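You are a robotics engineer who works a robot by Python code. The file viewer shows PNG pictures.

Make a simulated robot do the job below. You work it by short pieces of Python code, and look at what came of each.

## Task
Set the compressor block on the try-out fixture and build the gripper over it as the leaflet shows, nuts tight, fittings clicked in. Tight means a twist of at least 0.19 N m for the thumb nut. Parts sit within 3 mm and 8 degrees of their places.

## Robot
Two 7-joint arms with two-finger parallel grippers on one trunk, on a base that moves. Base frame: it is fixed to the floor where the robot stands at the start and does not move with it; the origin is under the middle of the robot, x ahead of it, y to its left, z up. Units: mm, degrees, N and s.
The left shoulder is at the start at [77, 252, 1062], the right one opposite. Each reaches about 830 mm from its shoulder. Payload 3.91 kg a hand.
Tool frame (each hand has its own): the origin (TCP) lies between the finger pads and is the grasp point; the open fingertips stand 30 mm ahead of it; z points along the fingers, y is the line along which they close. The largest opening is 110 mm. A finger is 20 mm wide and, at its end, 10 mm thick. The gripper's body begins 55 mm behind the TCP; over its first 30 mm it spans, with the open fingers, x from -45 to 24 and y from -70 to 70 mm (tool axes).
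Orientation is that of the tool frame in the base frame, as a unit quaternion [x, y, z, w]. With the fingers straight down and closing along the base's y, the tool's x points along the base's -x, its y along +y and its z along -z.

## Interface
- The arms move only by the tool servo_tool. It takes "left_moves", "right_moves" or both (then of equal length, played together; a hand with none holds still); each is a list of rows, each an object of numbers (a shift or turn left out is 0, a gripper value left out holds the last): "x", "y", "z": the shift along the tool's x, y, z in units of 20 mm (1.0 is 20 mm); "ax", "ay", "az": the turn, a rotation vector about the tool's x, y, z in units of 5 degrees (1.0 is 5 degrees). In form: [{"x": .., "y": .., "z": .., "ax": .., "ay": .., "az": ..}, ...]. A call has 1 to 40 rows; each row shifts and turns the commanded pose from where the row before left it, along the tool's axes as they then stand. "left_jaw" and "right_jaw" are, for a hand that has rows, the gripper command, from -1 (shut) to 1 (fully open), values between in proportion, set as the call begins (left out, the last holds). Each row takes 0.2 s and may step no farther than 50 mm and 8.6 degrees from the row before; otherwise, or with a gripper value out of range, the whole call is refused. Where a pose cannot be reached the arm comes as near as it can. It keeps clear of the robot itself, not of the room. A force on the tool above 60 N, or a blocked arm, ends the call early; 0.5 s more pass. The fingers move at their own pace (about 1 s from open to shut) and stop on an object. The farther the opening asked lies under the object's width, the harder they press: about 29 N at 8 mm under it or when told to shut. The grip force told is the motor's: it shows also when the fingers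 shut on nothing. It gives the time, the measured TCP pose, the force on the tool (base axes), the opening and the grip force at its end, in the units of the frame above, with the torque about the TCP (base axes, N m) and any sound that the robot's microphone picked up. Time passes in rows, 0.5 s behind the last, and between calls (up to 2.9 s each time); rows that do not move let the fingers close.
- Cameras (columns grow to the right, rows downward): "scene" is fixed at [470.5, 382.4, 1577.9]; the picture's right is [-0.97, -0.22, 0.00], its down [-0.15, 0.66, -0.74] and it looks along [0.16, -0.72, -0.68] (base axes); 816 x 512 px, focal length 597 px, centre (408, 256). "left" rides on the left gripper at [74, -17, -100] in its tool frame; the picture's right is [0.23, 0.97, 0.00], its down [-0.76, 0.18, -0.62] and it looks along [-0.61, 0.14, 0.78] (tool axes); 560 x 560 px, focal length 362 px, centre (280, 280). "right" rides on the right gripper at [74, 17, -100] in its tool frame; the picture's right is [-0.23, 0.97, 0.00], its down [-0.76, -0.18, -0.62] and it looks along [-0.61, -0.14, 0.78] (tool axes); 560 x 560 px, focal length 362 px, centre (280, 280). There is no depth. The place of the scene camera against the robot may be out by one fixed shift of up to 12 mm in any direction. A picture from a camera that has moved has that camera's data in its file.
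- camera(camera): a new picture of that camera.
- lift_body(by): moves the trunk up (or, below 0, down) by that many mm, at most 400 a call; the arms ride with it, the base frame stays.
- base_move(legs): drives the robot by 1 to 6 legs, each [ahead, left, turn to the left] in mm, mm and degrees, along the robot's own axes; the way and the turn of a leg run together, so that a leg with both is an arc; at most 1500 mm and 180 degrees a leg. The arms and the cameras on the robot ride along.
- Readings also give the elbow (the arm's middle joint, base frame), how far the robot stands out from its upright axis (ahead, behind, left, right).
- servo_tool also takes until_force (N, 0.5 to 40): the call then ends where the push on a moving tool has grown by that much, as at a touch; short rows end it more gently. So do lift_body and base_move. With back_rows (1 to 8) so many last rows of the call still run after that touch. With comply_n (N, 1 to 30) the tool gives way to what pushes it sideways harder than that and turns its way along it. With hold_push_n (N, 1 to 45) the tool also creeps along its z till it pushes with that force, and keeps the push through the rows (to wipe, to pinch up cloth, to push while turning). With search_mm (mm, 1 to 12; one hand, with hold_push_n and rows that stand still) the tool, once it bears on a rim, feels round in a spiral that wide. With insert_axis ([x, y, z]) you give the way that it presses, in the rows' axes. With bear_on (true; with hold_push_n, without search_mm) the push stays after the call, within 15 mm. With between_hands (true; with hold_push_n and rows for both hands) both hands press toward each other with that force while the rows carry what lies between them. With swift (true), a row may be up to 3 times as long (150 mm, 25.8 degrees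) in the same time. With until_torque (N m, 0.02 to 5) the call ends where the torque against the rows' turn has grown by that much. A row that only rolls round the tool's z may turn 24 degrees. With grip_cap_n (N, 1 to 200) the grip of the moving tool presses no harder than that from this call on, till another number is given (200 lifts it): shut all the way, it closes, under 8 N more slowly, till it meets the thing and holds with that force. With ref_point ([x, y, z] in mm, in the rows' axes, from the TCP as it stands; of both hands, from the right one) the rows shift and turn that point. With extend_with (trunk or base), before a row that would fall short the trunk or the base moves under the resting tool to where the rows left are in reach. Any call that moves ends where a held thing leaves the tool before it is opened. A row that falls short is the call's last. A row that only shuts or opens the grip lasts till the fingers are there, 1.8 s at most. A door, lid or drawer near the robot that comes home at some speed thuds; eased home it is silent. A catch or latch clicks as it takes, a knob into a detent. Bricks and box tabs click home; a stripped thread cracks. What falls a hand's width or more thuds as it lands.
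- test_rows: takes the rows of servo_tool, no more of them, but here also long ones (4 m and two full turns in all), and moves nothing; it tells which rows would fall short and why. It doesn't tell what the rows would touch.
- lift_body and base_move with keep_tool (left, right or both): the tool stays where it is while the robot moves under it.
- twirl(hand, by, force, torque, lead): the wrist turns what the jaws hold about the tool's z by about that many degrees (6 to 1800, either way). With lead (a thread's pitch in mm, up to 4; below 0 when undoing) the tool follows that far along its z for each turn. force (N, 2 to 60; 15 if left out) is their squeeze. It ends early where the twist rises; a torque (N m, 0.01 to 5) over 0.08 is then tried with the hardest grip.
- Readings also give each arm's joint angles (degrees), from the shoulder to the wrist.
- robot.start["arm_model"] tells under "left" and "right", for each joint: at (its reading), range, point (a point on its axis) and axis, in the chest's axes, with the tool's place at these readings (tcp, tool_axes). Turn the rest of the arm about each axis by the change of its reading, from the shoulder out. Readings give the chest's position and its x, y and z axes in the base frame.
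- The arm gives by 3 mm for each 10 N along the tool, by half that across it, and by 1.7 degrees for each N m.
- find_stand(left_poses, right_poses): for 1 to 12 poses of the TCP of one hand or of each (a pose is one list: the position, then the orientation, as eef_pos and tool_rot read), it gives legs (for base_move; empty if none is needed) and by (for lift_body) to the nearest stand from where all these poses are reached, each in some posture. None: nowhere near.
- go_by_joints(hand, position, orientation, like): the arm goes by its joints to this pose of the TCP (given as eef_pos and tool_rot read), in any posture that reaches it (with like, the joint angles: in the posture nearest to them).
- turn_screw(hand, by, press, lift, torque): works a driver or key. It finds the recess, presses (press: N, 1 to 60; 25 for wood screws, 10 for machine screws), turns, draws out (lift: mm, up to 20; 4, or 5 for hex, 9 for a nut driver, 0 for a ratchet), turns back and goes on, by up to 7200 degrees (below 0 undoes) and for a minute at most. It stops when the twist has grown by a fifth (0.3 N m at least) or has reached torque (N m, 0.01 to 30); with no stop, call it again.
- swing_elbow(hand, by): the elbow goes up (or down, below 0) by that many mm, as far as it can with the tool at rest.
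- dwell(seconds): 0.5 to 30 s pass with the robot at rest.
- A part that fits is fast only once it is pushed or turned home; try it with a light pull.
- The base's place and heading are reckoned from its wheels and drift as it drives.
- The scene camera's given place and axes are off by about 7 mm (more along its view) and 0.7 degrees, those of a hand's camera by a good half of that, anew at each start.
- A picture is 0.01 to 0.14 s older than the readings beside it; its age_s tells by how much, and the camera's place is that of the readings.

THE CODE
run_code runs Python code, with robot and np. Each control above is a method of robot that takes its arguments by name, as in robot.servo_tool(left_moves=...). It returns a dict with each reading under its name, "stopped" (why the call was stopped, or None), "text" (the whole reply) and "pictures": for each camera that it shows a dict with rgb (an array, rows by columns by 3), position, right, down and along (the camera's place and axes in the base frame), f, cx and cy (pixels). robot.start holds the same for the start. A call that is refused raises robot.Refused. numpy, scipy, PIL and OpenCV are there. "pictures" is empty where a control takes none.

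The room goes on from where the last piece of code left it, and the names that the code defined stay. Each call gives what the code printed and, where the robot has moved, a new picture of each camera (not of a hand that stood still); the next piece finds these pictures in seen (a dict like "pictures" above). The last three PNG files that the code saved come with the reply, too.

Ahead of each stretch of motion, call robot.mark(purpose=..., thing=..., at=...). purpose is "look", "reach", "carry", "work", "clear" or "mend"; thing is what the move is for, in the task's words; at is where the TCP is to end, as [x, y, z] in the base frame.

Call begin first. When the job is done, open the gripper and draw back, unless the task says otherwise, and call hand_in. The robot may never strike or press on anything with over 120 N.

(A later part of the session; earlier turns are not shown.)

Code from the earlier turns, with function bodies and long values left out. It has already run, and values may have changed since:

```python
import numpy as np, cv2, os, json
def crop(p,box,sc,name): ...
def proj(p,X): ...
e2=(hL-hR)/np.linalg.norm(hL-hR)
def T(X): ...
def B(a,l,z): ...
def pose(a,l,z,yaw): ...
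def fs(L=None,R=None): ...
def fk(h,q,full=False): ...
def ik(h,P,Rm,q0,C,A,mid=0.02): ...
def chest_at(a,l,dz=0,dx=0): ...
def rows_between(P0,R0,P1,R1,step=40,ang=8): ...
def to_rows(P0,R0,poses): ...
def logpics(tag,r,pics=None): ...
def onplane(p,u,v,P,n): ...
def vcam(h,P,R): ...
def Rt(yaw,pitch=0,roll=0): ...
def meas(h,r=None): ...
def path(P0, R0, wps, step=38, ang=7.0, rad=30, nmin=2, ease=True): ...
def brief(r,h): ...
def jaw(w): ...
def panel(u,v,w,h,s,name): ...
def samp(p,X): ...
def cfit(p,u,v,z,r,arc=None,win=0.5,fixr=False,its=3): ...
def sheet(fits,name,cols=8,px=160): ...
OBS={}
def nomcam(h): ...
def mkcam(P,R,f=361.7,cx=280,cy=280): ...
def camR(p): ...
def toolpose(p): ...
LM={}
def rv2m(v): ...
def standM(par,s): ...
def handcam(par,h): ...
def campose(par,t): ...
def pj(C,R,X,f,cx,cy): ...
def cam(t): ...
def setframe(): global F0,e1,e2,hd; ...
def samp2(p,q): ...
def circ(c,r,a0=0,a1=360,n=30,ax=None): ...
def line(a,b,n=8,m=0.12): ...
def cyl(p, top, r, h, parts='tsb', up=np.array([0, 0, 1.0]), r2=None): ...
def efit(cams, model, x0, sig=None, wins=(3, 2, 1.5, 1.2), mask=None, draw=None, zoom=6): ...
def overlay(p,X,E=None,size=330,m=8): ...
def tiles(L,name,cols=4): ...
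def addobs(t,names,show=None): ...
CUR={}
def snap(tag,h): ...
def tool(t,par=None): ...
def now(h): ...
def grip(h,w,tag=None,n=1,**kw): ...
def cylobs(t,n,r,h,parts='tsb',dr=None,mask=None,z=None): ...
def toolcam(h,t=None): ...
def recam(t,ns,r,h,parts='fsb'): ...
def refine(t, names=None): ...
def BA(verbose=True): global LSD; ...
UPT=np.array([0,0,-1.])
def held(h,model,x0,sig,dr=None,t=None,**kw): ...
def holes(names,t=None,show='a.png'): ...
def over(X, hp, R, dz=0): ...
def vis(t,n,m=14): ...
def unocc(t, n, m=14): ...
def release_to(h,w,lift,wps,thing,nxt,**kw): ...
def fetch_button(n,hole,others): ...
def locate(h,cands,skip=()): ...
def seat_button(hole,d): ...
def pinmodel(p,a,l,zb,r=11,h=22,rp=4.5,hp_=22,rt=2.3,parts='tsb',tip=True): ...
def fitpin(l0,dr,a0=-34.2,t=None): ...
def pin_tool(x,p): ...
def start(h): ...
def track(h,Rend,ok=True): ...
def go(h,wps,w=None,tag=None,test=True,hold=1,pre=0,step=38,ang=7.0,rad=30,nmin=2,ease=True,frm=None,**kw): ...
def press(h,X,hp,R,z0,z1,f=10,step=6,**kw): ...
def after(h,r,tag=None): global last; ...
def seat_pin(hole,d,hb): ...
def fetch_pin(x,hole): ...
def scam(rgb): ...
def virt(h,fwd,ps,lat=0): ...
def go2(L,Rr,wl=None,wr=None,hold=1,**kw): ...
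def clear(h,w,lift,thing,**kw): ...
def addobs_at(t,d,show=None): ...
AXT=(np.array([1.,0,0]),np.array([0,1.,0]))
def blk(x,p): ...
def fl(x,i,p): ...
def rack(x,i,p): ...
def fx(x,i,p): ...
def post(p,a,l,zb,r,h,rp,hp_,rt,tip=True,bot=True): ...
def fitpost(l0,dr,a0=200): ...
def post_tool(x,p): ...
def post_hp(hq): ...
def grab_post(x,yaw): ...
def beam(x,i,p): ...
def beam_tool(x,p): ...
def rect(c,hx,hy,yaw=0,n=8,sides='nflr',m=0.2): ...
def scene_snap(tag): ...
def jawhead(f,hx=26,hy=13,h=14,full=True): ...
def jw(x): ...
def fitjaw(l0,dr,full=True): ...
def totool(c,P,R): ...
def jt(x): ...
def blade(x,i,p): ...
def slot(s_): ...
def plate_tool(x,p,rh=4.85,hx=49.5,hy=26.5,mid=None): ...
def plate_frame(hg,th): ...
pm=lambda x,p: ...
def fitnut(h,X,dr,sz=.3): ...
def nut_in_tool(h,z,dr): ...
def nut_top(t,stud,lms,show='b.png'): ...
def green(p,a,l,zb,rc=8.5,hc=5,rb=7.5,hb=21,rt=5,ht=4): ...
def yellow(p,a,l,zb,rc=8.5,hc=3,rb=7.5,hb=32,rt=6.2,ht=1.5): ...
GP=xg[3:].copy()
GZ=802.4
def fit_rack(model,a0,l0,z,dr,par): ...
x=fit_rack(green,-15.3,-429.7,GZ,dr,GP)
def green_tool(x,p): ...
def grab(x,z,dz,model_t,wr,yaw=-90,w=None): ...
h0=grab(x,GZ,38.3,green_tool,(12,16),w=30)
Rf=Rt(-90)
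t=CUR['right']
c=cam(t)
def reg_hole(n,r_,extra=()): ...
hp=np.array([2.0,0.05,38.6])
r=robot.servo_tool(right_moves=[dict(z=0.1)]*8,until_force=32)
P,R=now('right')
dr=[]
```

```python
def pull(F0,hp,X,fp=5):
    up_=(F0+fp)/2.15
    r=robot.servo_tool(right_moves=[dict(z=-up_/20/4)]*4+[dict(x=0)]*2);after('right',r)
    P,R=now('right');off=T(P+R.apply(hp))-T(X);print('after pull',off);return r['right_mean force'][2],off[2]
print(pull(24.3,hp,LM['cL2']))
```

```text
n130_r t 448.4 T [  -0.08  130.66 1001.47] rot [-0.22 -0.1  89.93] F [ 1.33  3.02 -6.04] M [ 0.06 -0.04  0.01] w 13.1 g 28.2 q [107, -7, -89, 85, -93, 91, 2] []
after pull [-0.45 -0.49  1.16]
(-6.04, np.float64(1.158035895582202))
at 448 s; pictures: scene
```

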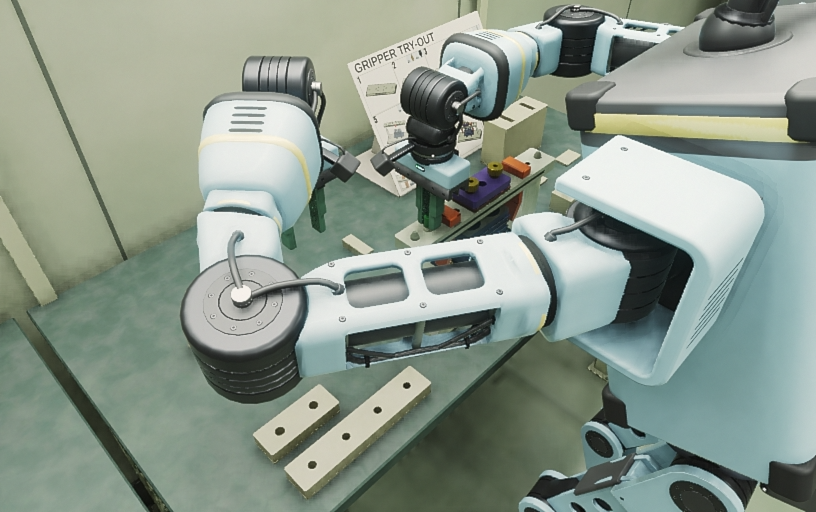

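```python
release_to('right',30,56,[(B(-10,-400,1050),Rf),(B(-15.6,-485.9,940),Rf),(B(-15.6,-485.9,876),Rf)],'green fitting','green fitting',rad=35,hold=2)
dr=[];x=fit_rack(green,-15.6,-485.9,GZ,dr,GP);tiles(dr,'b.png')
h0=grab(x,GZ,38.3,green_tool,(12,16))
robot.mark(purpose="carry",thing="green fitting",at=list(LM['cR2']+[0,0,38]))
hp=np.array([h0[0],0,h0[2]]);P,R=start('right')
go('right',[(P+[0,0,90],R),(B(0,-330,1048),Rf),(over(LM['cR2'],hp,Rf,48)-e2*30,Rf),(over(LM['cR2'],hp,Rf,26),Rf)],rad=40,hold=3)
dr=[];h1=held('right',green_tool,hp,[3,3,.02],dr,wins=(3,2,1.5));tiles(dr,'b.png')
reg_hole('cR2',4.95,['cR1'])
hp=np.array([(h0[0]+h1[0])/2,0.05,h0[2]]);P,R=now('right');print(T(P+R.apply(hp))-T(LM['cR2']))
```

```text
n131_r t 449.3 T [  -0.31  130.63 1002.12] rot [-0.24 -0.13 89.87] F [-0.53 -0.24 -0.45] M [ 0.01 -0.    0.05] w 29.6 g 0.0 q [107, -7, -89, 85, -93, 91, 2] []
n132_r t 454.4 T [ -13.95 -486.44  879.18] rot [-0.22 -0.12 89.87] F [-0.06  0.01 -0.31] M [ 0.02 -0.01  0.01] w 29.6 g 0.1 q [83, 85, -85, 108, -99, 70, -66] []
   rows 25 err(bench) [ 1.65 -0.54  3.18] [-0.22  0.07 -0.13]
part [ -16.69 -485.7 ] [0.03 0.04]
n133_r t 455.5 T [ -15.48 -486.39  840.65] rot [-0.21 -0.01 89.91] F [-0.05 -0.26 -0.3 ] M [ 0.    0.   -0.03] w 29.6 g 0.1 q [79, 83, -87, 105, -101, 65, -65] []
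   rows 5 err(bench) [ 1.22 -0.69 -0.05] [-0.14  0.12 -0.09]
[ 0.61 -1.31 38.25]
held [ 0.9  -0.15 38.25] [0.05 0.03 0.02]
n134_r t 456.1 T [ -16.43 -485.81  840.32] rot [ 0.05 -0.   89.98] F [-0.    0.12  0.02] M [-0.02 -0.01  0.  ] w 13.6 g 29.2 q [79, 82, -87, 105, -102, 65, -65] []
n135_r t 459.8 T [  -1.38 -134.94 1025.08] rot [ 0.05 -0.01 89.96] F [-0.17  0.48 -0.49] M [0.02 0.01 0.01] w 13.6 g 28.9 q [100, 38, -77, 122, -92, 100, -7] []
   rows 18 err(bench) [-1.31  0.73 -0.89] [ 0.02 -0.04 -0.04]
held [-0.11 -0.1  38.25] [0.05 0.05 0.02]
hole [ 0.18 -0.64  0.  ]
refine n135_r [ 0.1   0.41 -0.4   0.01 -0.   -0.03] res 0.18 T [  -1.52 -134.55 1024.68]
[-1.42  0.61 24.72]
at 460 s; pictures: scene, right, c.png, b.png, a.png
```

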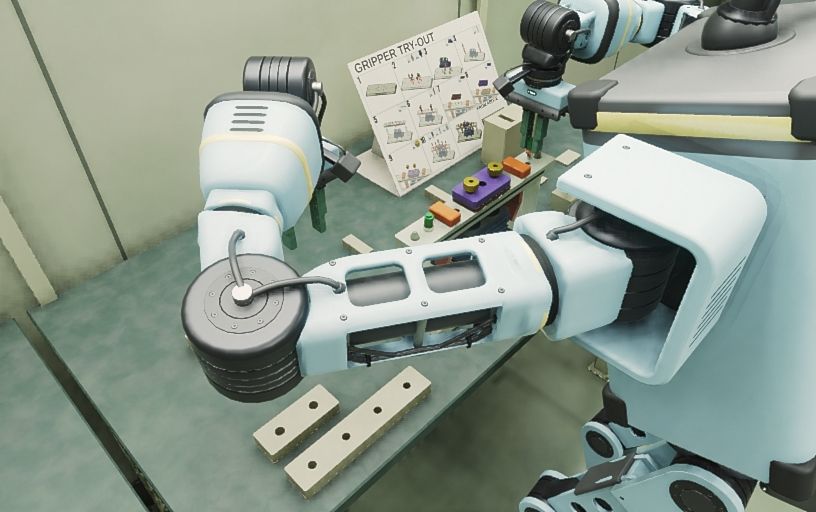

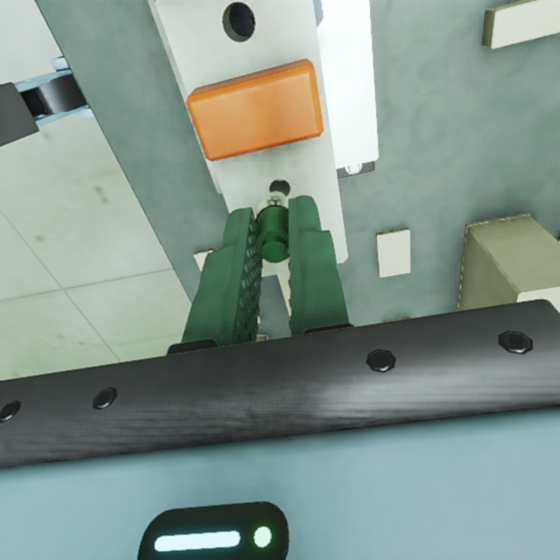

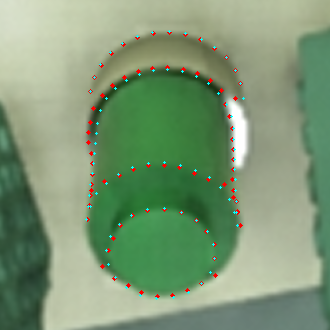

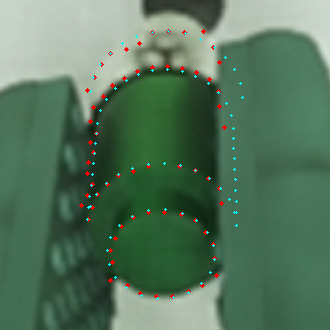

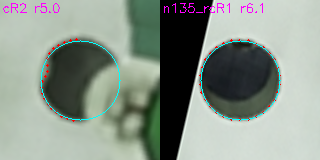

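```python
def snap_in(n,X,hp,z0,thing,z1=-10.5):
    robot.mark(purpose="work",thing=thing,at=list(over(X,hp,Rf,0)))
    r=press('right',X,hp,Rf,z0,z1,f=32,step=3.5)
    P,R=now('right');off=T(P+R.apply(hp))-T(X);return r,off
hp=np.array([0.0,0,h0[2]])
r,off=snap_in('cR2',LM['cR2'],hp,19,'green fitting')
assert 'snap' in r['text'] and off[2]<2
print(pull(r['right_contact_force'][2],hp,LM['cR2'],4))
```

```text
n136_r t 462.2 T [  -0.66 -135.35 1000.18] rot [-0.18 -0.21 89.92] F [-2.7  -1.53 26.6 ] M [-0.1   0.16 -0.01] w 13.6 g 28.7 q [99, 38, -80, 122, -96, 98, -8] ['heard: snap']
   held point off target [-0.42 -0.58  0.21]
n137_r t 463.5 T [   0.84 -134.25 1001.5 ] rot [-0.1   0.31 89.81] F [-0.93  1.92 -8.03] M [ 0.09  0.07 -0.01] w 13.6 g 28.8 q [99, 38, -79, 122, -95, 98, -8] []
after pull [0.82 0.71 1.53]
(-8.03, np.float64(1.5337664655833123))
at 464 s; pictures: scene, right
```

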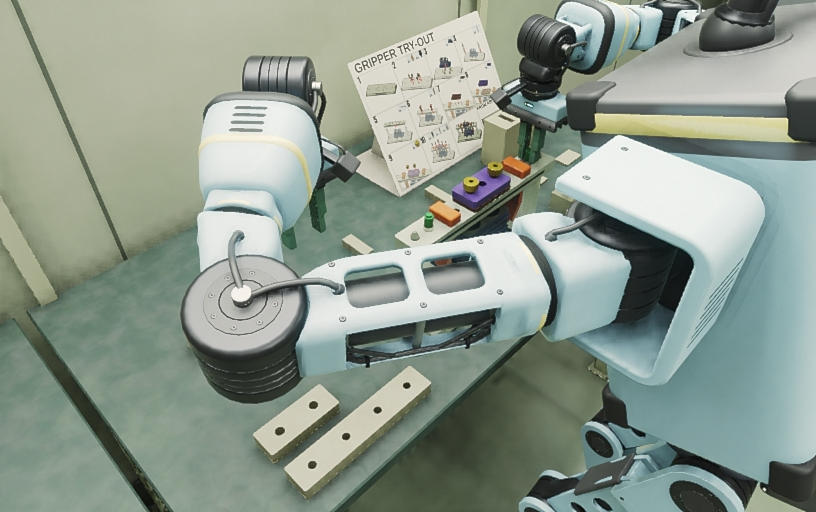

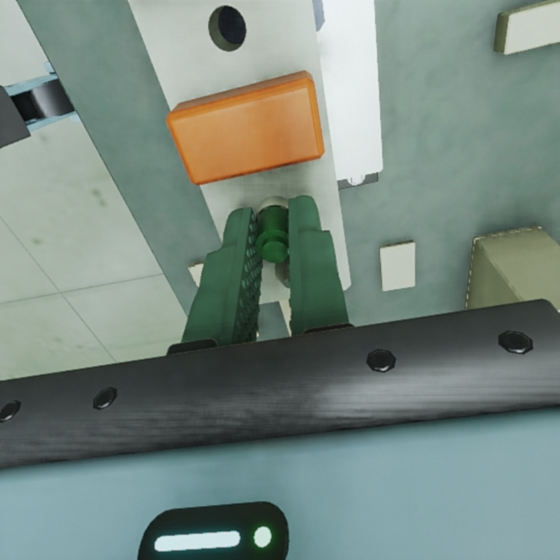

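```python
release_to('right',30,46,[(B(-12,-325,1035),Rf),(B(-15.4,-345.8,960),Rf),(B(-15.4,-345.8,902),Rf)],'green fitting','yellow fitting',rad=35,hold=2)
YZ=826.5;dr=[]
def yellow(p,a,l,zb,rc=7.8,hc=3,rb=7.1,hb=28,rt=6.0):
    return cyl(p,B(a,l,zb+hc),rc,hc,'b')+cyl(p,B(a,l,zb+hc+hb),rb,hb,'sb')+[circ(B(a,l,zb+hc+hb+1.2),rt,n=24)]
xx,sd=efit([cam(CUR['right'])],lambda x,i,p:yellow(p,x[0],x[1],YZ,*x[2:]),[-15.4,-345.8,7.8,3,7.1,28,6],sig=[3,3,1,1,1,.5,1],draw=dr,wins=(5,3,2,1.5));print(xx,sd);YP=xx[2:];x=xx[:2];tiles(dr,'a.png')
```

```text
n138_r t 464.5 T [   0.88 -134.32 1001.84] rot [-0.16  0.26 89.82] F [-0.23  0.28 -0.15] M [-0.05  0.   -0.01] w 29.7 g 0.1 q [99, 38, -79, 122, -95, 98, -8] []
n139_r t 467.4 T [ -15.12 -347.08  904.47] rot [-0.17 -0.16 89.87] F [ 0.12  0.45 -0.22] M [0.02 0.04 0.  ] w 29.7 g 0.0 q [84, 74, -81, 124, -105, 81, -40] []
   rows 14 err(bench) [ 0.28 -1.28  2.47] [-0.21  0.01 -0.13]
[ -14.71 -345.77    7.8    -1.45    7.33   33.12    5.98] [0.05 0.16 0.12 0.47 0.05 0.28 0.04]
at 467 s; pictures: scene, right, a.png
```

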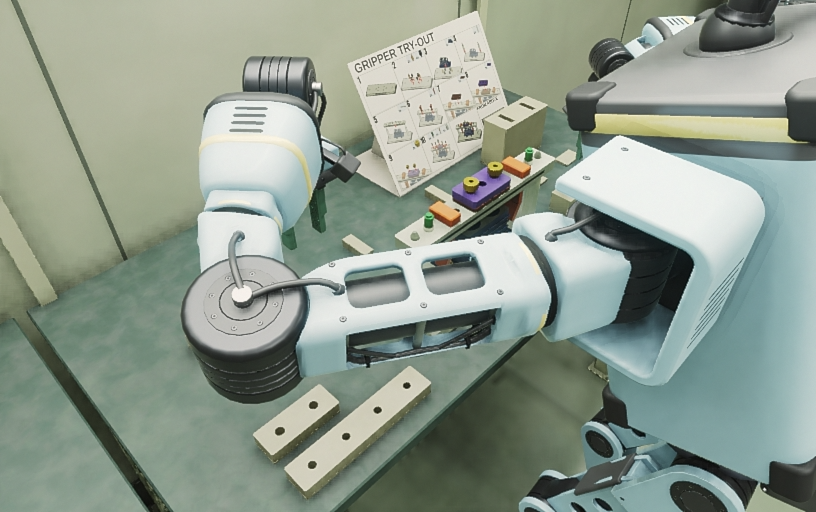

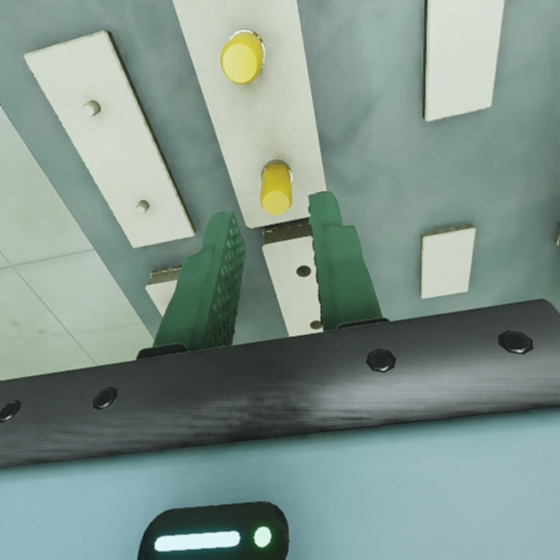

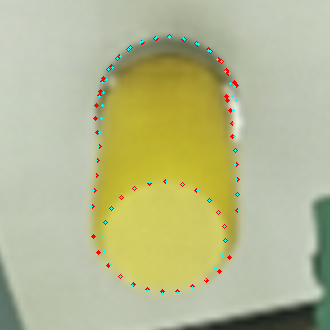

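```python
YP=np.array([7.8,3.5,7.15,28,6.0])
def yellow_tool(x,p):
    b=np.array(x[:3]);rc,hc,rb,hb,rt=YP
    return cyl(p,b+UPT*hc,rc,hc,'b',up=UPT)+cyl(p,b+UPT*(hc+hb),rb,hb,'sb',up=UPT)+[circ(b+UPT*(hc+hb+1.2),rt,n=24,ax=AXT)]
h0=grab(x,YZ,36,yellow_tool,(12,16))
robot.mark(purpose="carry",thing="yellow fitting",at=list(LM['cL1']+[0,0,36]))
hp=np.array([h0[0],0,h0[2]]);P,R=start('right')
go('right',[(P+[0,0,110],R),(B(0,-270,1098),Rf),(over(LM['cL1'],hp,Rf,102)-e2*10,Rf),(over(LM['cL1'],hp,Rf,54),Rf)],rad=35,hold=3,step=34)
dr=[];h1=held('right',yellow_tool,hp,[3,3,.02],dr,wins=(3,2,1.5));tiles(dr,'b.png')
t=CUR['right'];c=cam(t);print({n:(proj(c,LM[n]).round(0).tolist(),unocc(t,n)) for n in('cL2','cL1')})
crop(c,(200,110,350,290),5,'a.png')
s=robot.camera(camera='scene')['pictures']['scene'];crop(s,(410,140,520,250),8,'c.png')
```

```text
n140_r t 468.9 T [ -14.57 -345.89  862.36] rot [-0.11 -0.22 89.86] F [-0.01 -0.33 -0.14] M [ 0.03 -0.01 -0.01] w 29.7 g 0.0 q [80, 72, -83, 120, -110, 76, -40] []
   rows 7 err(bench) [ 0.14 -0.12 -0.14] [-0.21 -0.07 -0.14]
[ 0.16 -0.27 35.86]
held [ 0.03 -1.33 35.86] [0.04 0.04 0.02]
n141_r t 469.7 T [ -14.97 -345.95  862.36] rot [-0.1  -0.19 89.86] F [-0.43 -0.31  0.15] M [-0.01  0.   -0.01] w 13.8 g 29.3 q [80, 72, -83, 120, -110, 76, -40] []
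n142_r t 474.6 T [  -1.27   63.93 1049.73] rot [-0.22 -0.13 89.85] F [-0.35  0.49 -0.7 ] M [-0.02 -0.01  0.  ] w 13.8 g 29.3 q [113, 4, -86, 98, -86, 93, 4] []
   rows 24 err(bench) [-1.66 -1.24 -1.84] [-0.22  0.06 -0.15]
held [ 0.21  0.01 35.86] [0.05 0.04 0.02]
{'cL2': ([244.0, 15.0], True), 'cL1': ([279.0, 167.0], True)}
at 475 s; pictures: scene, right, b.png, a.png, c.png
```

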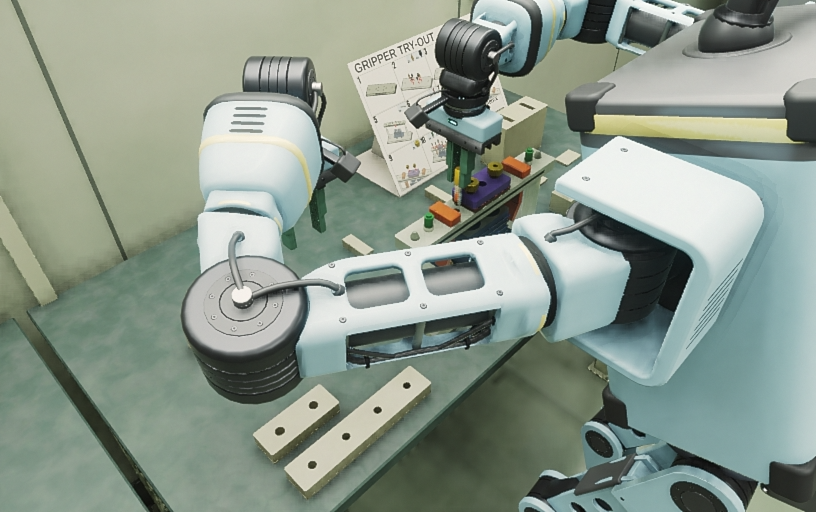

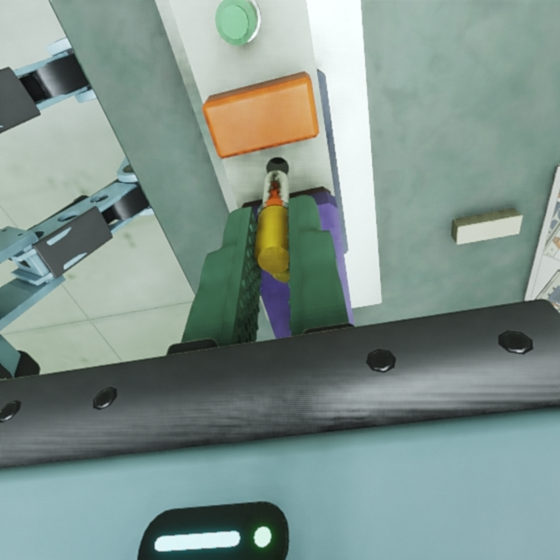

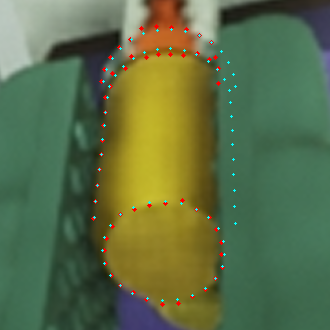

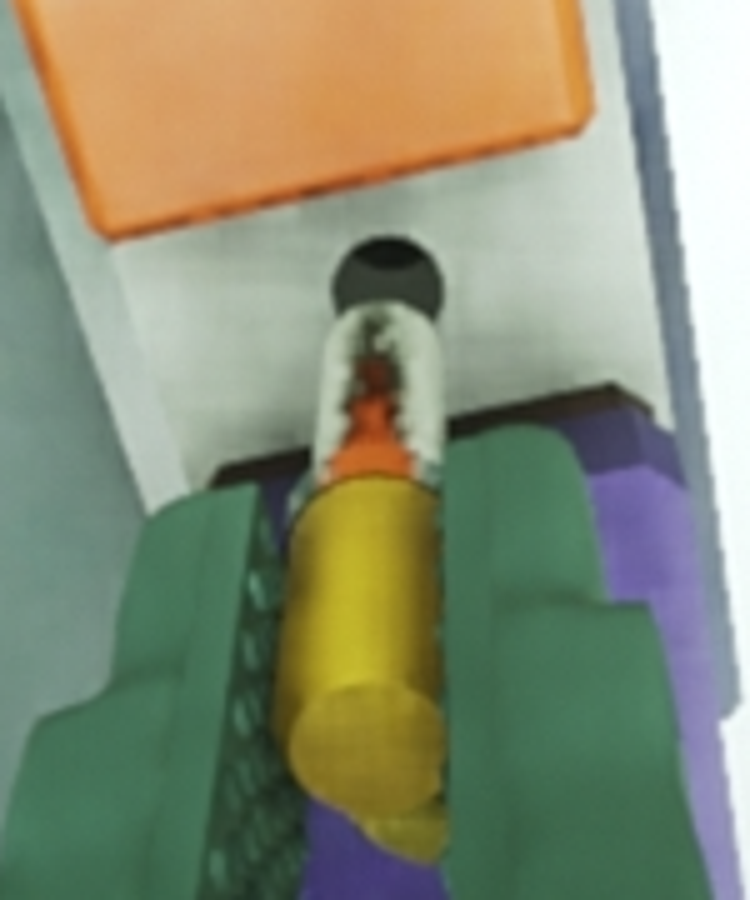

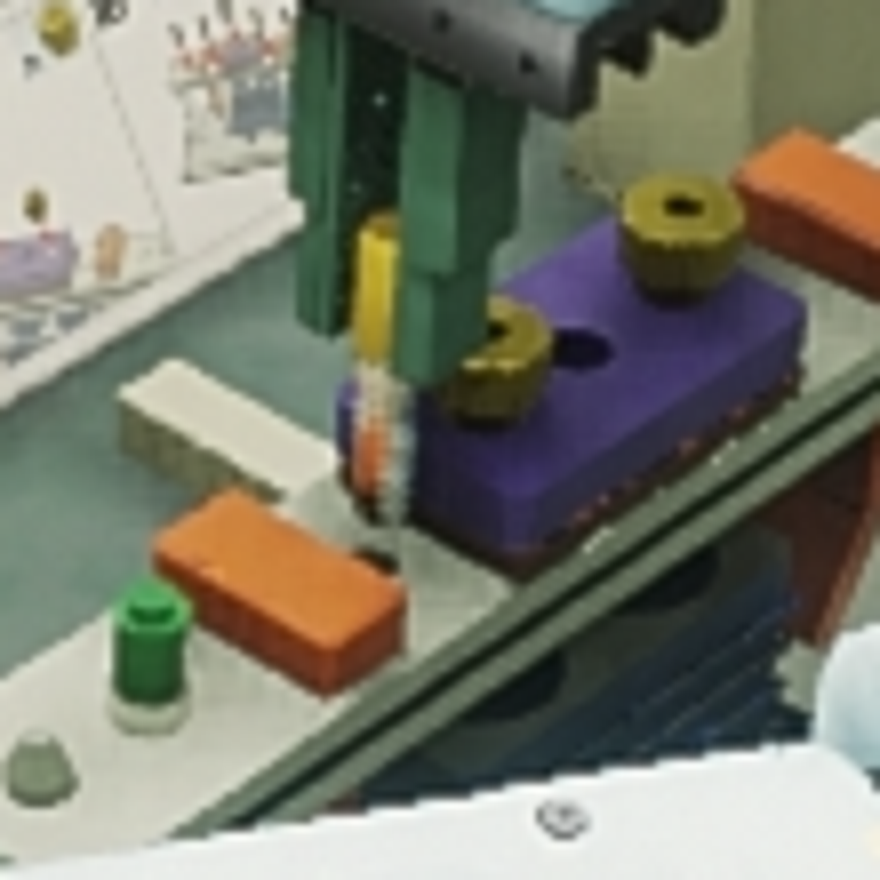

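```python
reg_hole('cL1',6.0)
dr=[];tc=toolcam('right',CUR['right'])
print(efit([tc],lambda x,i,p:cyl(p,np.array([0.2,x[0],58]),x[1],x[2]-58,'sb',up=UPT),[0,5.9,75],draw=dr,wins=(3,2,1.5)));tiles(dr,'b.png')
hp=np.array([0.15,0,h0[2]]);P,R=now('right');print(T(P+R.apply(hp))-T(LM['cL1']))
```

```text
hole [-0.98 -0.66  0.  ]
refine n142_r [ 1.04 -0.04 -0.2  -0.   -0.02 -0.  ] res 0.0725 T [  -0.38   64.47 1049.53]
(array([-0.07,  5.9 , 71.56]), array([0.04, 0.04, 0.19]))
[-0.62 -0.53 51.95]
at 475 s; pictures: a.png, b.png
```

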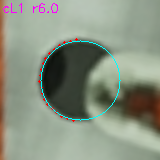

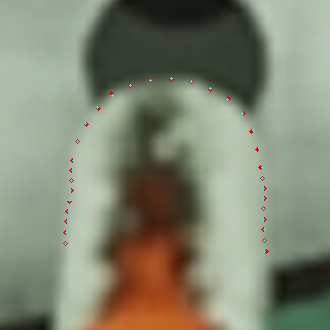

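```python
robot.mark(purpose="work",thing="yellow fitting",at=list(over(LM['cL1'],hp,Rf,0)))
r=press('right',LM['cL1'],hp,Rf,46,-3,f=7,step=4.5)
```

```text
n143_r t 477.8 T [  0.85  65.41 998.34] rot [-0.01 -0.31 89.92] F [-0.26 -4.35  1.2 ] M [ 0.02 -0.03  0.04] w 13.8 g 28.6 q [109, 4, -91, 98, -91, 90, 4] ['heard: snap', "stopped in row 12 (right hand): the force on the tool changed by as much as was asked; the commanded pose now lies on the row's line, as far along as the tool got"]
   held point off target [0.59 0.25 0.77]
at 478 s; pictures: scene, right
```

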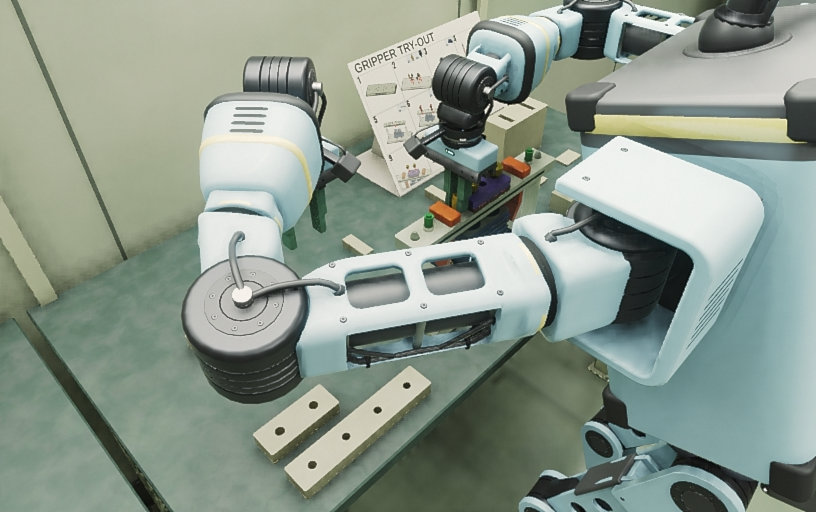

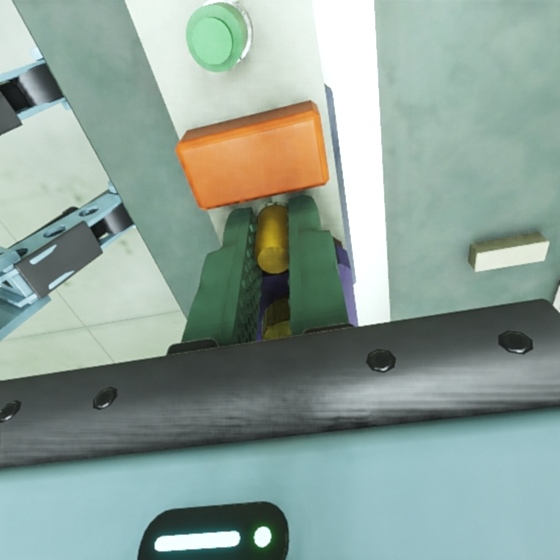

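```python
fz,dz_=pull(1.2,hp,LM['cL1'],4.5);assert dz_<2.2 and fz<-2
release_to('right',30,58,[(B(-10,-270,1050),Rt(-25)),(B(-14.9,-289.8,965),Rt(-15)),(B(-14.9,-289.8,902),Rt(-15))],'yellow fitting','yellow fitting',rad=35,hold=2)
dr=[];x=fit_rack(yellow,-14.9,-289.8,YZ,dr,YP);tiles(dr,'a.png')
```

```text
n144_r t 479.1 T [  0.91  65.46 998.35] rot [ 0.01 -0.29 89.92] F [-0.52 -3.8  -6.1 ] M [-0.02 -0.    0.04] w 13.8 g 29.0 q [109, 4, -91, 98, -91, 90, 4] []
after pull [0.64 0.3  0.77]
n145_r t 480.2 T [  0.76  65.36 998.24] rot [-0.01 -0.3  89.92] F [-0.1  -0.43 -0.2 ] M [ 0.03 -0.01  0.01] w 29.8 g 0.0 q [109, 4, -91, 98, -91, 90, 4] []
n146_r t 484.2 T [ -13.93 -290.21  905.68] rot [ 0.06  0.05 14.83] F [ 0.06  0.28 -0.36] M [ 0.02 -0.01  0.01] w 29.8 g 0.0 q [93, 66, -90, 126, -105, 82, -104] []
   rows 19 err(bench) [ 0.97 -0.41  3.68] [ 0.07  0.05 -0.17]
part [ -15.76 -291.14] [0.05 0.04]
at 484 s; pictures: scene, right, a.png
```

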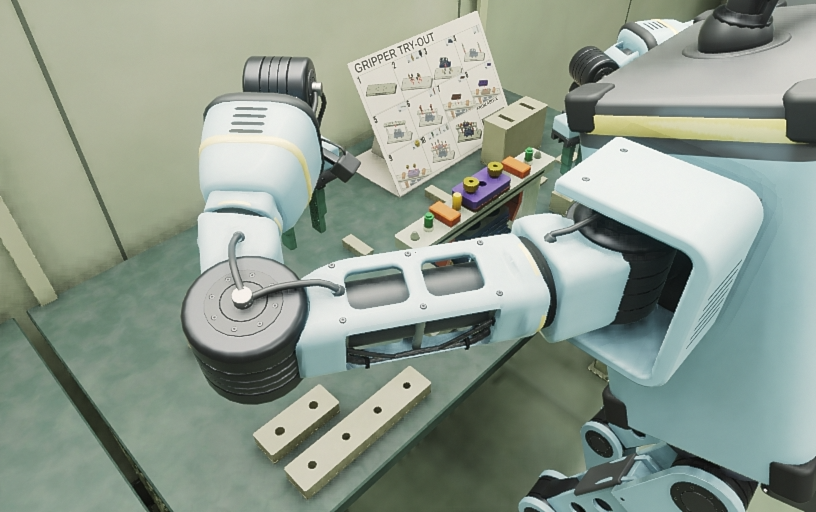

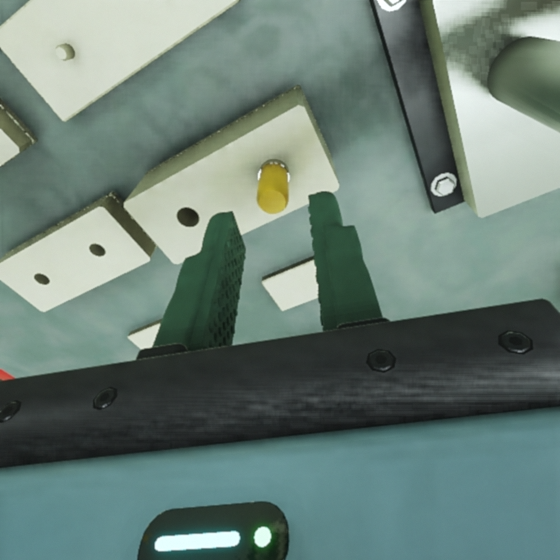

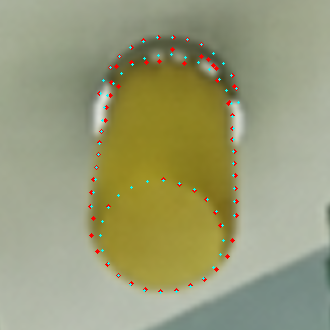

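```python
h0=grab(x,YZ,36,yellow_tool,(12,16),yaw=-15)
robot.mark(purpose="carry",thing="yellow fitting",at=list(LM['cR1']+[0,0,36]))
hp=np.array([h0[0],0,h0[2]]);P,R=start('right')
go('right',[(P+[0,0,110],R),(B(0,-255,1090),Rt(-45)),(over(LM['cR1'],hp,Rf,92)-e2*10,Rf),(over(LM['cR1'],hp,Rf,54),Rf)],rad=35,hold=3,step=34)
dr=[];h1=held('right',yellow_tool,hp,[3,3,.02],dr,wins=(3,2,1.5))
tc=toolcam('right',CUR['right']);xs,_=efit([tc],lambda x,i,p:cyl(p,np.array([x[1],x[0],58]),5.9,h0[2]+35.7-58,'sb',up=UPT),[0,h1[0]],draw=dr,wins=(3,2,1.5));print('shank y,x',xs);tiles(dr,'b.png')
t=CUR['right'];c=cam(t);print({n:(proj(c,LM[n]).round(0).tolist(),unocc(t,n)) for n in('cR1',)})
crop(c,(200,70,350,290),4.5,'c.png')
```

```text
n147_r t 485.7 T [ -16.55 -289.77  861.84] rot [ 0.11  0.06 14.84] F [ 0.1  -0.16 -0.09] M [ 0.   -0.02  0.  ] w 29.8 g 0.0 q [88, 64, -92, 123, -110, 77, -104] []
   rows 7 err(bench) [-0.79  1.37 -0.66] [ 0.12  0.04 -0.16]
[-1.14 -1.05 35.34]
held [-0.48 -0.08 35.34] [0.06 0.04 0.02]
n148_r t 486.3 T [ -16.64 -289.89  861.84] rot [ 0.11  0.06 14.84] F [0.01 0.01 0.06] M [0.02 0.   0.  ] w 13.2 g 29.5 q [88, 64, -92, 123, -110, 77, -104] []
n149_r t 490.4 T [   1.21  -66.96 1050.94] rot [ 0.42 -0.09 89.96] F [ 0.11 -0.01 -0.69] M [-0.02 -0.   -0.01] w 13.2 g 28.9 q [113, 26, -86, 115, -85, 94, -1] []
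   rows 20 err(bench) [ 1.13 -0.62 -0.11] [ 0.21 -0.32 -0.04]
held [-0.64  0.11 35.34] [0.05 0.04 0.02]
shank y,x [ 0.31 -0.8 ]
{'cR1': ([276.0, 168.0], True)}
at 490 s; pictures: scene, right, b.png, c.png
```

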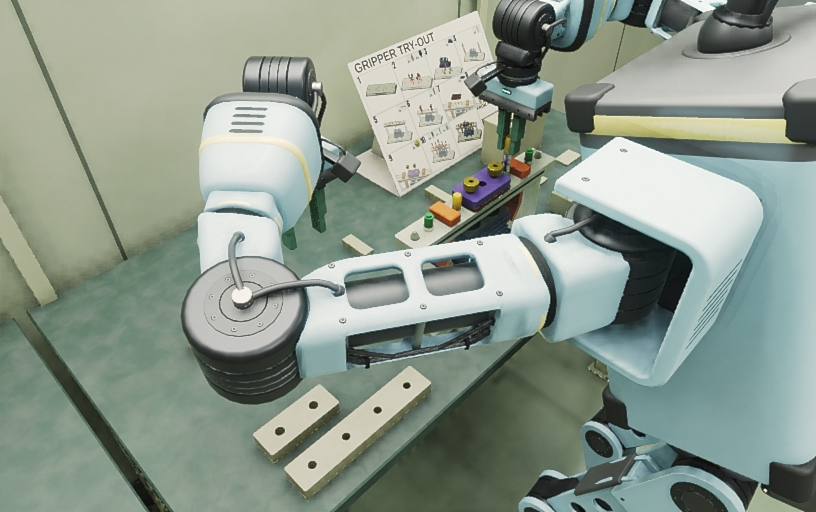

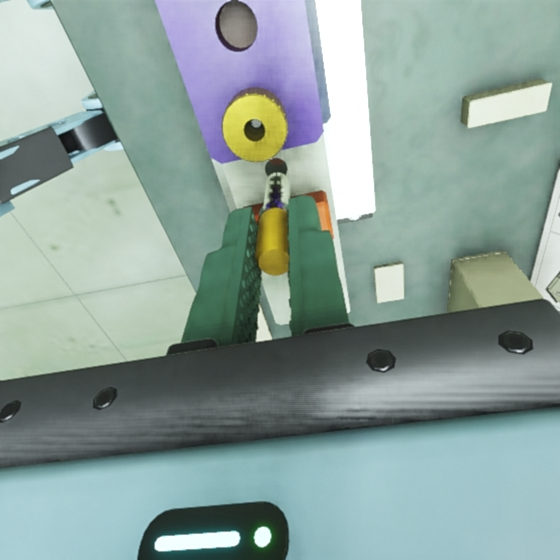

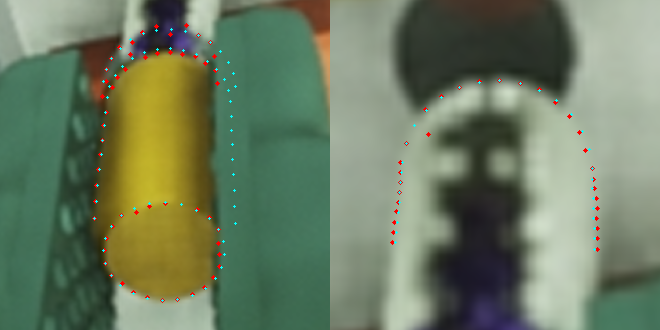

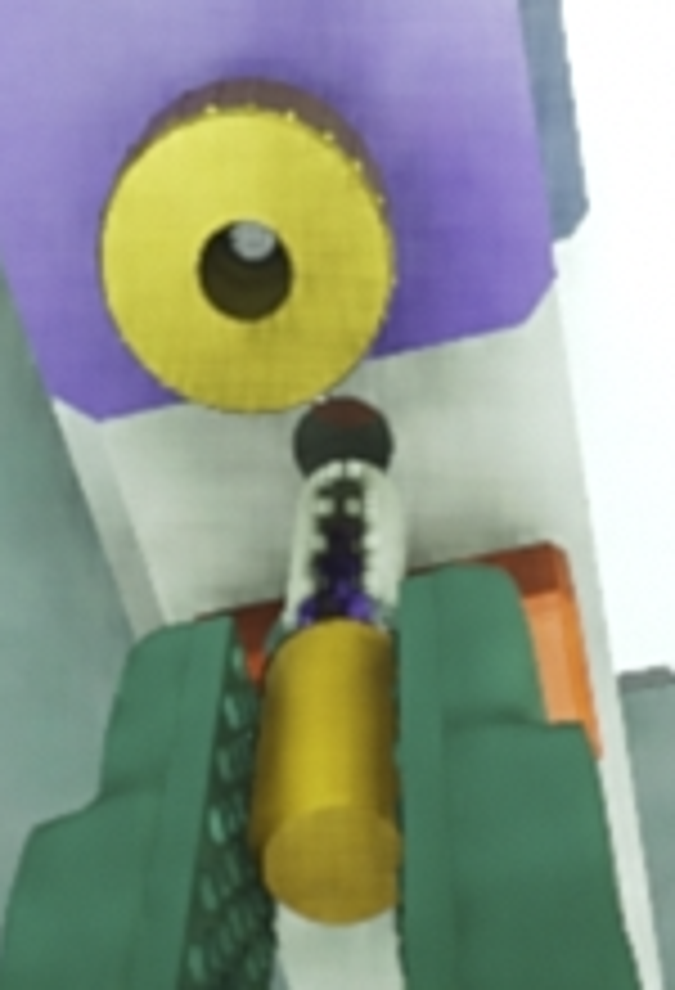

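```python
reg_hole('cR1',6.0)
c=cam(CUR['right']);f=cfit(c,237,26,983.8,8.05);print('centre port',T(f['c']),f['r']);MC=f['c'].copy()
hp=np.array([-0.7,0.2,h0[2]]);P,R=now('right');print(T(P+R.apply(hp))-T(LM['cR1']))
robot.mark(purpose="work",thing="yellow fitting",at=list(over(LM['cR1'],hp,Rf,0)))
r=press('right',LM['cR1'],hp,Rf,47,-4.5,f=12,step=4.5)
```

```text
hole [ 0.16 -0.83  0.  ]
refine n149_r [ 0.23  0.66 -0.22  0.02 -0.01 -0.  ] res 0.0775 T [   1.04  -66.28 1050.72]
centre port [  0.64  -0.08 983.8 ] 8.116418308671303
[ 1.02 -0.35 53.67]
n150_r t 494.0 T [ -0.64 -65.8  998.48] rot [-0.06 -0.03 90.  ] F [ 1.42  0.21 -0.5 ] M [0.01 0.04 0.02] w 13.2 g 28.6 q [108, 27, -90, 116, -92, 90, 0] ['heard: snap', "stopped in row 13 (right hand): the force on the tool changed by as much as was asked; the commanded pose now lies on the row's line, as far along as the tool got"]
   held point off target [-0.5   0.33  1.42]
at 494 s; pictures: scene, right, a.png
```

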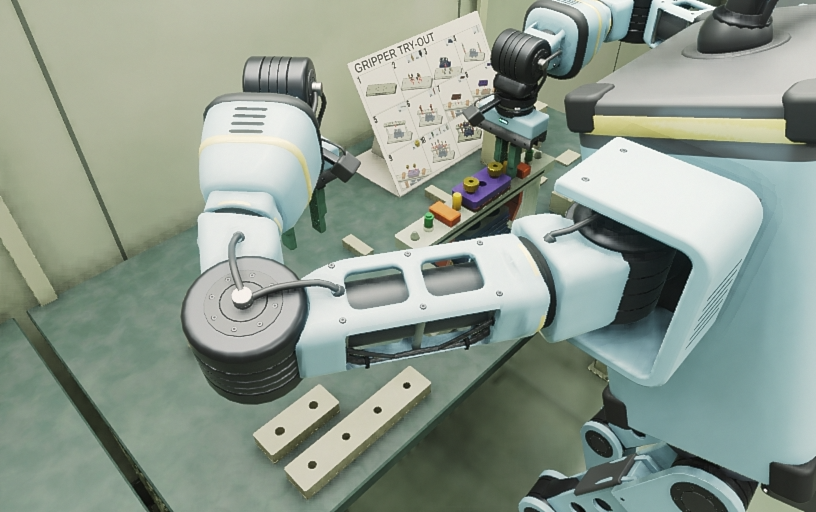

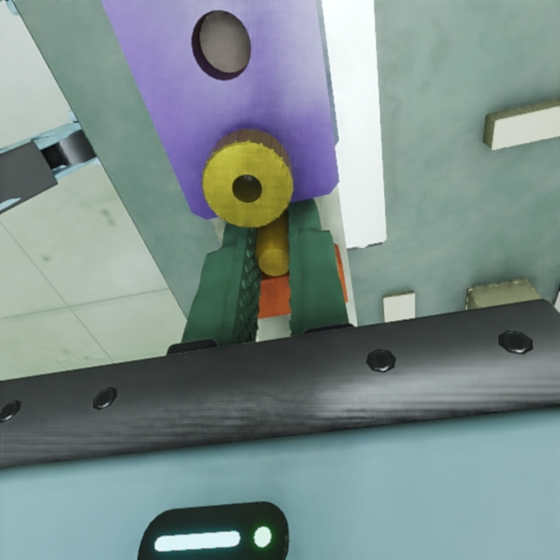

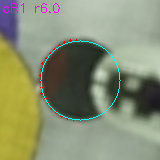

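```python
fz,dz_=pull(-0.5,hp,LM['cR1'],5.5);assert dz_<2.6 and fz<-2
P,R=start('right');robot.mark(purpose="clear",thing="yellow fitting",at=list(P+[0,0,52]))
grip('right',30);P,R=start('right')
robot.mark(purpose="reach",thing="grey fitting",at=list(B(-110.6,-449.8,835)))
go('right',[(P+[0,0,54],R),(B(-35,-330,1045),Rf),(B(-105,-445,945),Rf),(B(-110.6,-449.8,888),Rf)],rad=35,hold=2,w=46)
RZ=800.6
def grey(p,a,l,zb,r=13.7,h=24.5,zt=45.6,rt=7.3): return cyl(p,B(a,l,zb+h),r,h,'nsb')+[circ(B(a,l,zb+zt),rt,n=24)]
dr=[];xx,sd=efit([cam(CUR['right']),cam('n124_r'),cam('s2_r')],lambda x,i,p:grey(p,*x),[-110.6,-449.8,RZ,13.7,24.5,45.6,7.3],draw=dr,wins=(4,3,2,1.5));print(xx,sd);RP=xx[3:]
x=fit_rack(grey,-110.6,-449.8,RZ,dr,RP);tiles(dr,'a.png')
```

```text
n151_r t 495.2 T [ -0.85 -65.94 998.48] rot [-0.19 -0.06 90.01] F [ 2.1   2.3  -5.52] M [ 0.06 -0.08  0.  ] w 13.2 g 28.6 q [108, 27, -90, 117, -92, 90, 0] []
after pull [-0.64  0.22  1.42]
n152_r t 496.2 T [ -1.31 -66.79 998.91] rot [-0.08  0.   90.03] F [0.38 0.04 0.28] M [-0.01  0.01  0.04] w 29.2 g 0.0 q [108, 27, -90, 117, -92, 90, 0] []
n153_r t 500.2 T [-109.31 -449.35  889.75] rot [-0.09  0.03 90.01] F [ 0.09 -0.04 -0.31] M [-0.03 -0.02  0.  ] w 45.4 g 0.1 q [90, 98, -96, 130, -105, 68, -56] []
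   rows 19 err(bench) [1.29 0.45 1.75] [-0.04  0.07  0.01]
[-109.71 -449.28  801.79   13.79   25.22   45.37    6.99] [0.04 0.05 0.13 0.03 0.12 0.12 0.03]
part [-109.73 -449.74] [0.03 0.04]
at 500 s; pictures: scene, right, a.png
```

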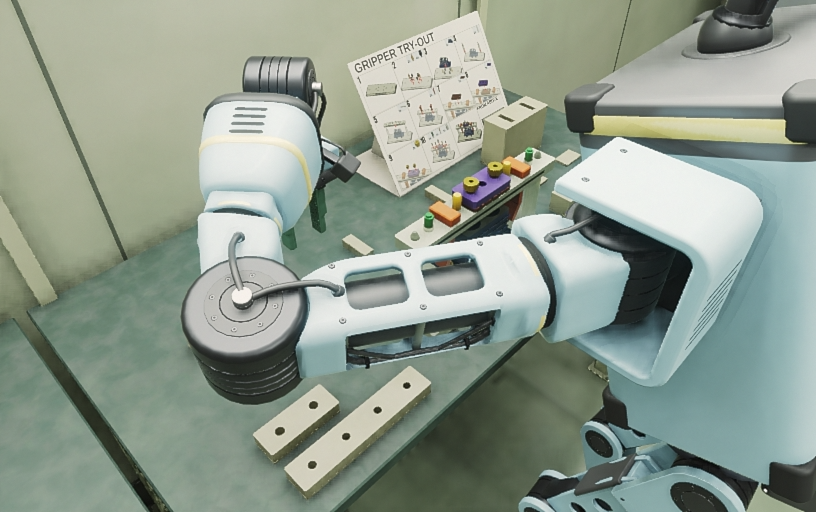

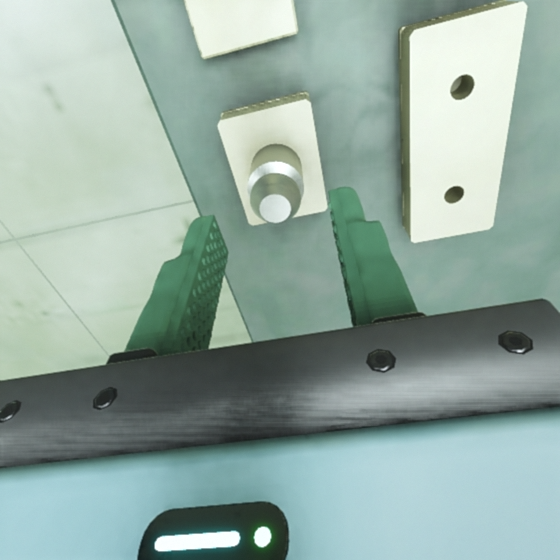

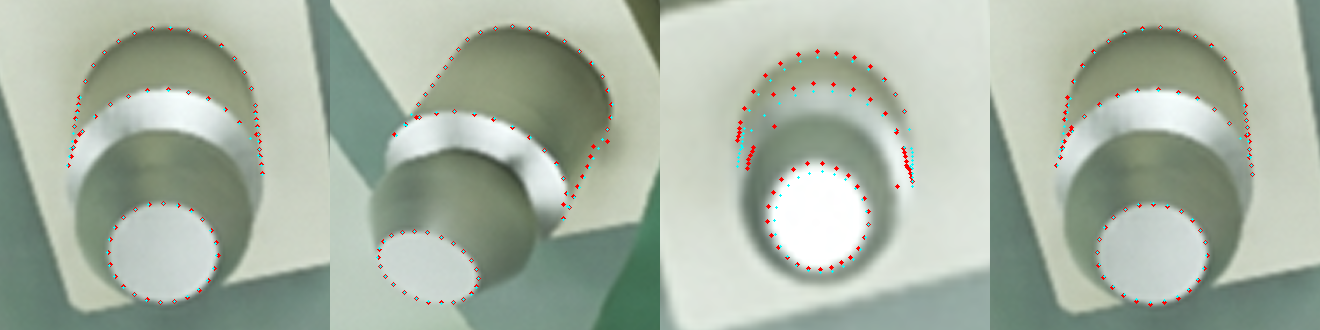

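```python
RZ=801.5;dr=[];x=fit_rack(grey,-109.7,-449.5,RZ,dr,RP)
def grey_tool(x,p):
    b=np.array(x[:3]);r_,h,zt,rt=RP
    return cyl(p,b+UPT*h,r_,h,'nb',up=UPT)+[circ(b+UPT*zt,rt,n=24,ax=AXT)]
h0=grab(x,RZ,35,grey_tool,(25,29))
MC=(LM['sL']+LM['sR'])/2;MC[2]=983.8
robot.mark(purpose="carry",thing="grey fitting",at=list(MC+[0,0,35]))
hp=np.array([h0[0],0,h0[2]]);P,R=start('right')
go('right',[(P+[0,0,80],R),(B(-20,-310,1062),Rf),(over(MC,hp,Rf,50)-e2*12,Rf),(over(MC,hp,Rf,27),Rf)],rad=35,hold=3,step=34)
dr=[];h1=held('right',grey_tool,hp,[3,3,.02],dr,wins=(3,2,1.5));tiles(dr,'b.png')
t=CUR['right'];c=cam(t);print(proj(c,MC),proj(c,LM['sL']*[1,1,0]+[0,0,1004.75]))
crop(c,(200,70,350,290),4.5,'c.png')
```

```text
part [-109.65 -449.39] [0.03 0.03]
n154_r t 501.7 T [-111.96 -450.4   835.75] rot [-0.01 -0.01 89.98] F [-0.01 -0.07  0.08] M [ 0.01 -0.    0.01] w 45.4 g 0.1 q [85, 94, -101, 125, -111, 60, -53] []
   rows 7 err(bench) [-2.31 -1.01 -0.75] [-0.01 -0.   -0.02]
[ 1.01  2.31 34.25]
held [ 0.28  1.17 34.25] [0.03 0.03 0.02]
n155_r t 502.5 T [-111.44 -449.17  835.9 ] rot [-0.06  0.07 90.01] F [-0.02 -0.31  0.15] M [-0.    0.02  0.  ] w 27.2 g 28.5 q [85, 94, -101, 125, -111, 60, -53] []
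n156_r t 507.4 T [   0.64    0.8  1045.97] rot [-0.03  0.04 89.99] F [-0.12 -0.05 -2.1 ] M [-0.01 -0.02  0.01] w 27.2 g 29.0 q [113, 15, -87, 108, -86, 93, 3] []
   rows 24 err(bench) [0.41 1.89 0.92] [ 0.01  0.04 -0.01]
held [-0.34  0.15 34.25] [0.04 0.04 0.02]
[276.53 193.08] [257.   142.32]
at 507 s; pictures: scene, right, b.png, c.png
```

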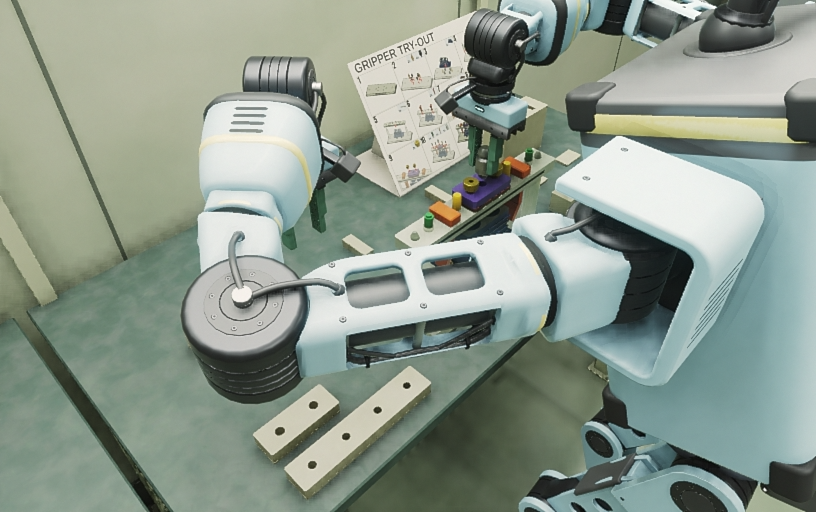

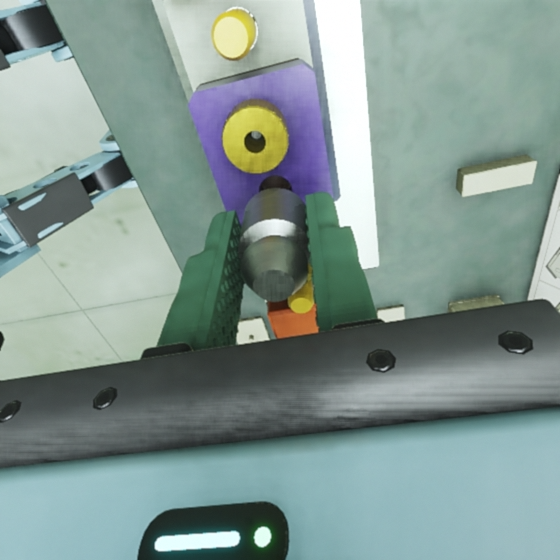

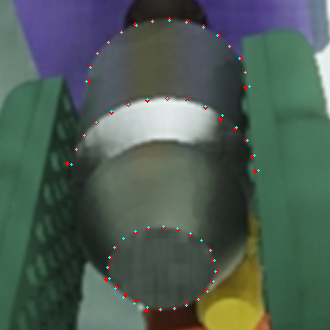

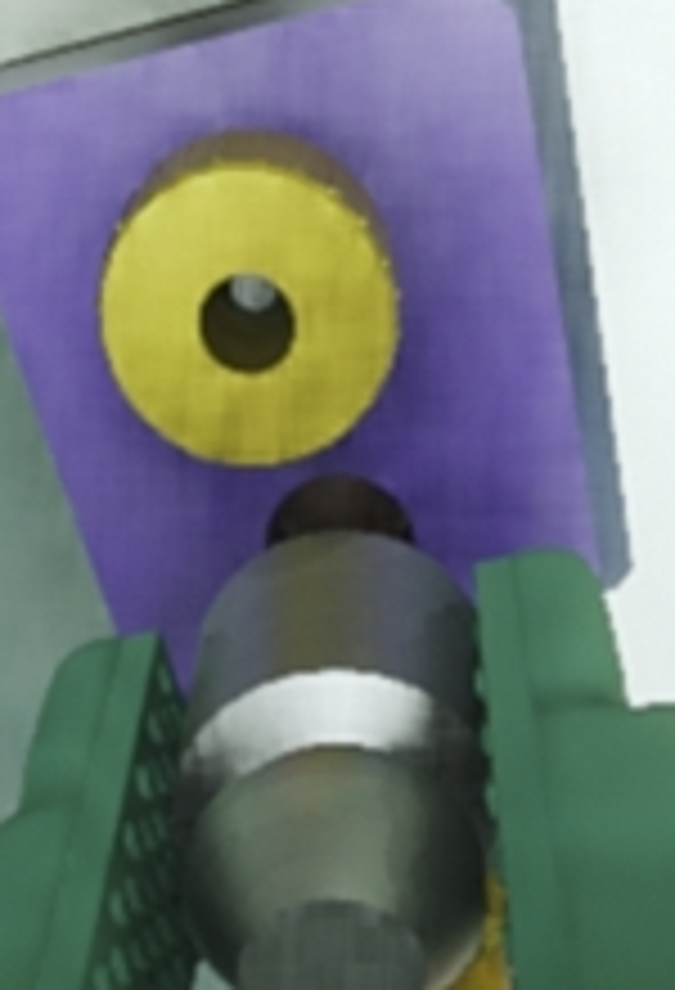

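```python
print(T(MC), now('right'))
```

```text
[  0.23  -0.82 983.8 ] (array([ 529.53, -470.21, 1045.97]), Rotation.from_matrix(array([[ 0.55,  0.84,  0.  ],
                            [ 0.84, -0.55,  0.  ],
                            [ 0.  , -0.  , -1.  ]])))
at 507 s; pictures: none, as the robot has not moved
```

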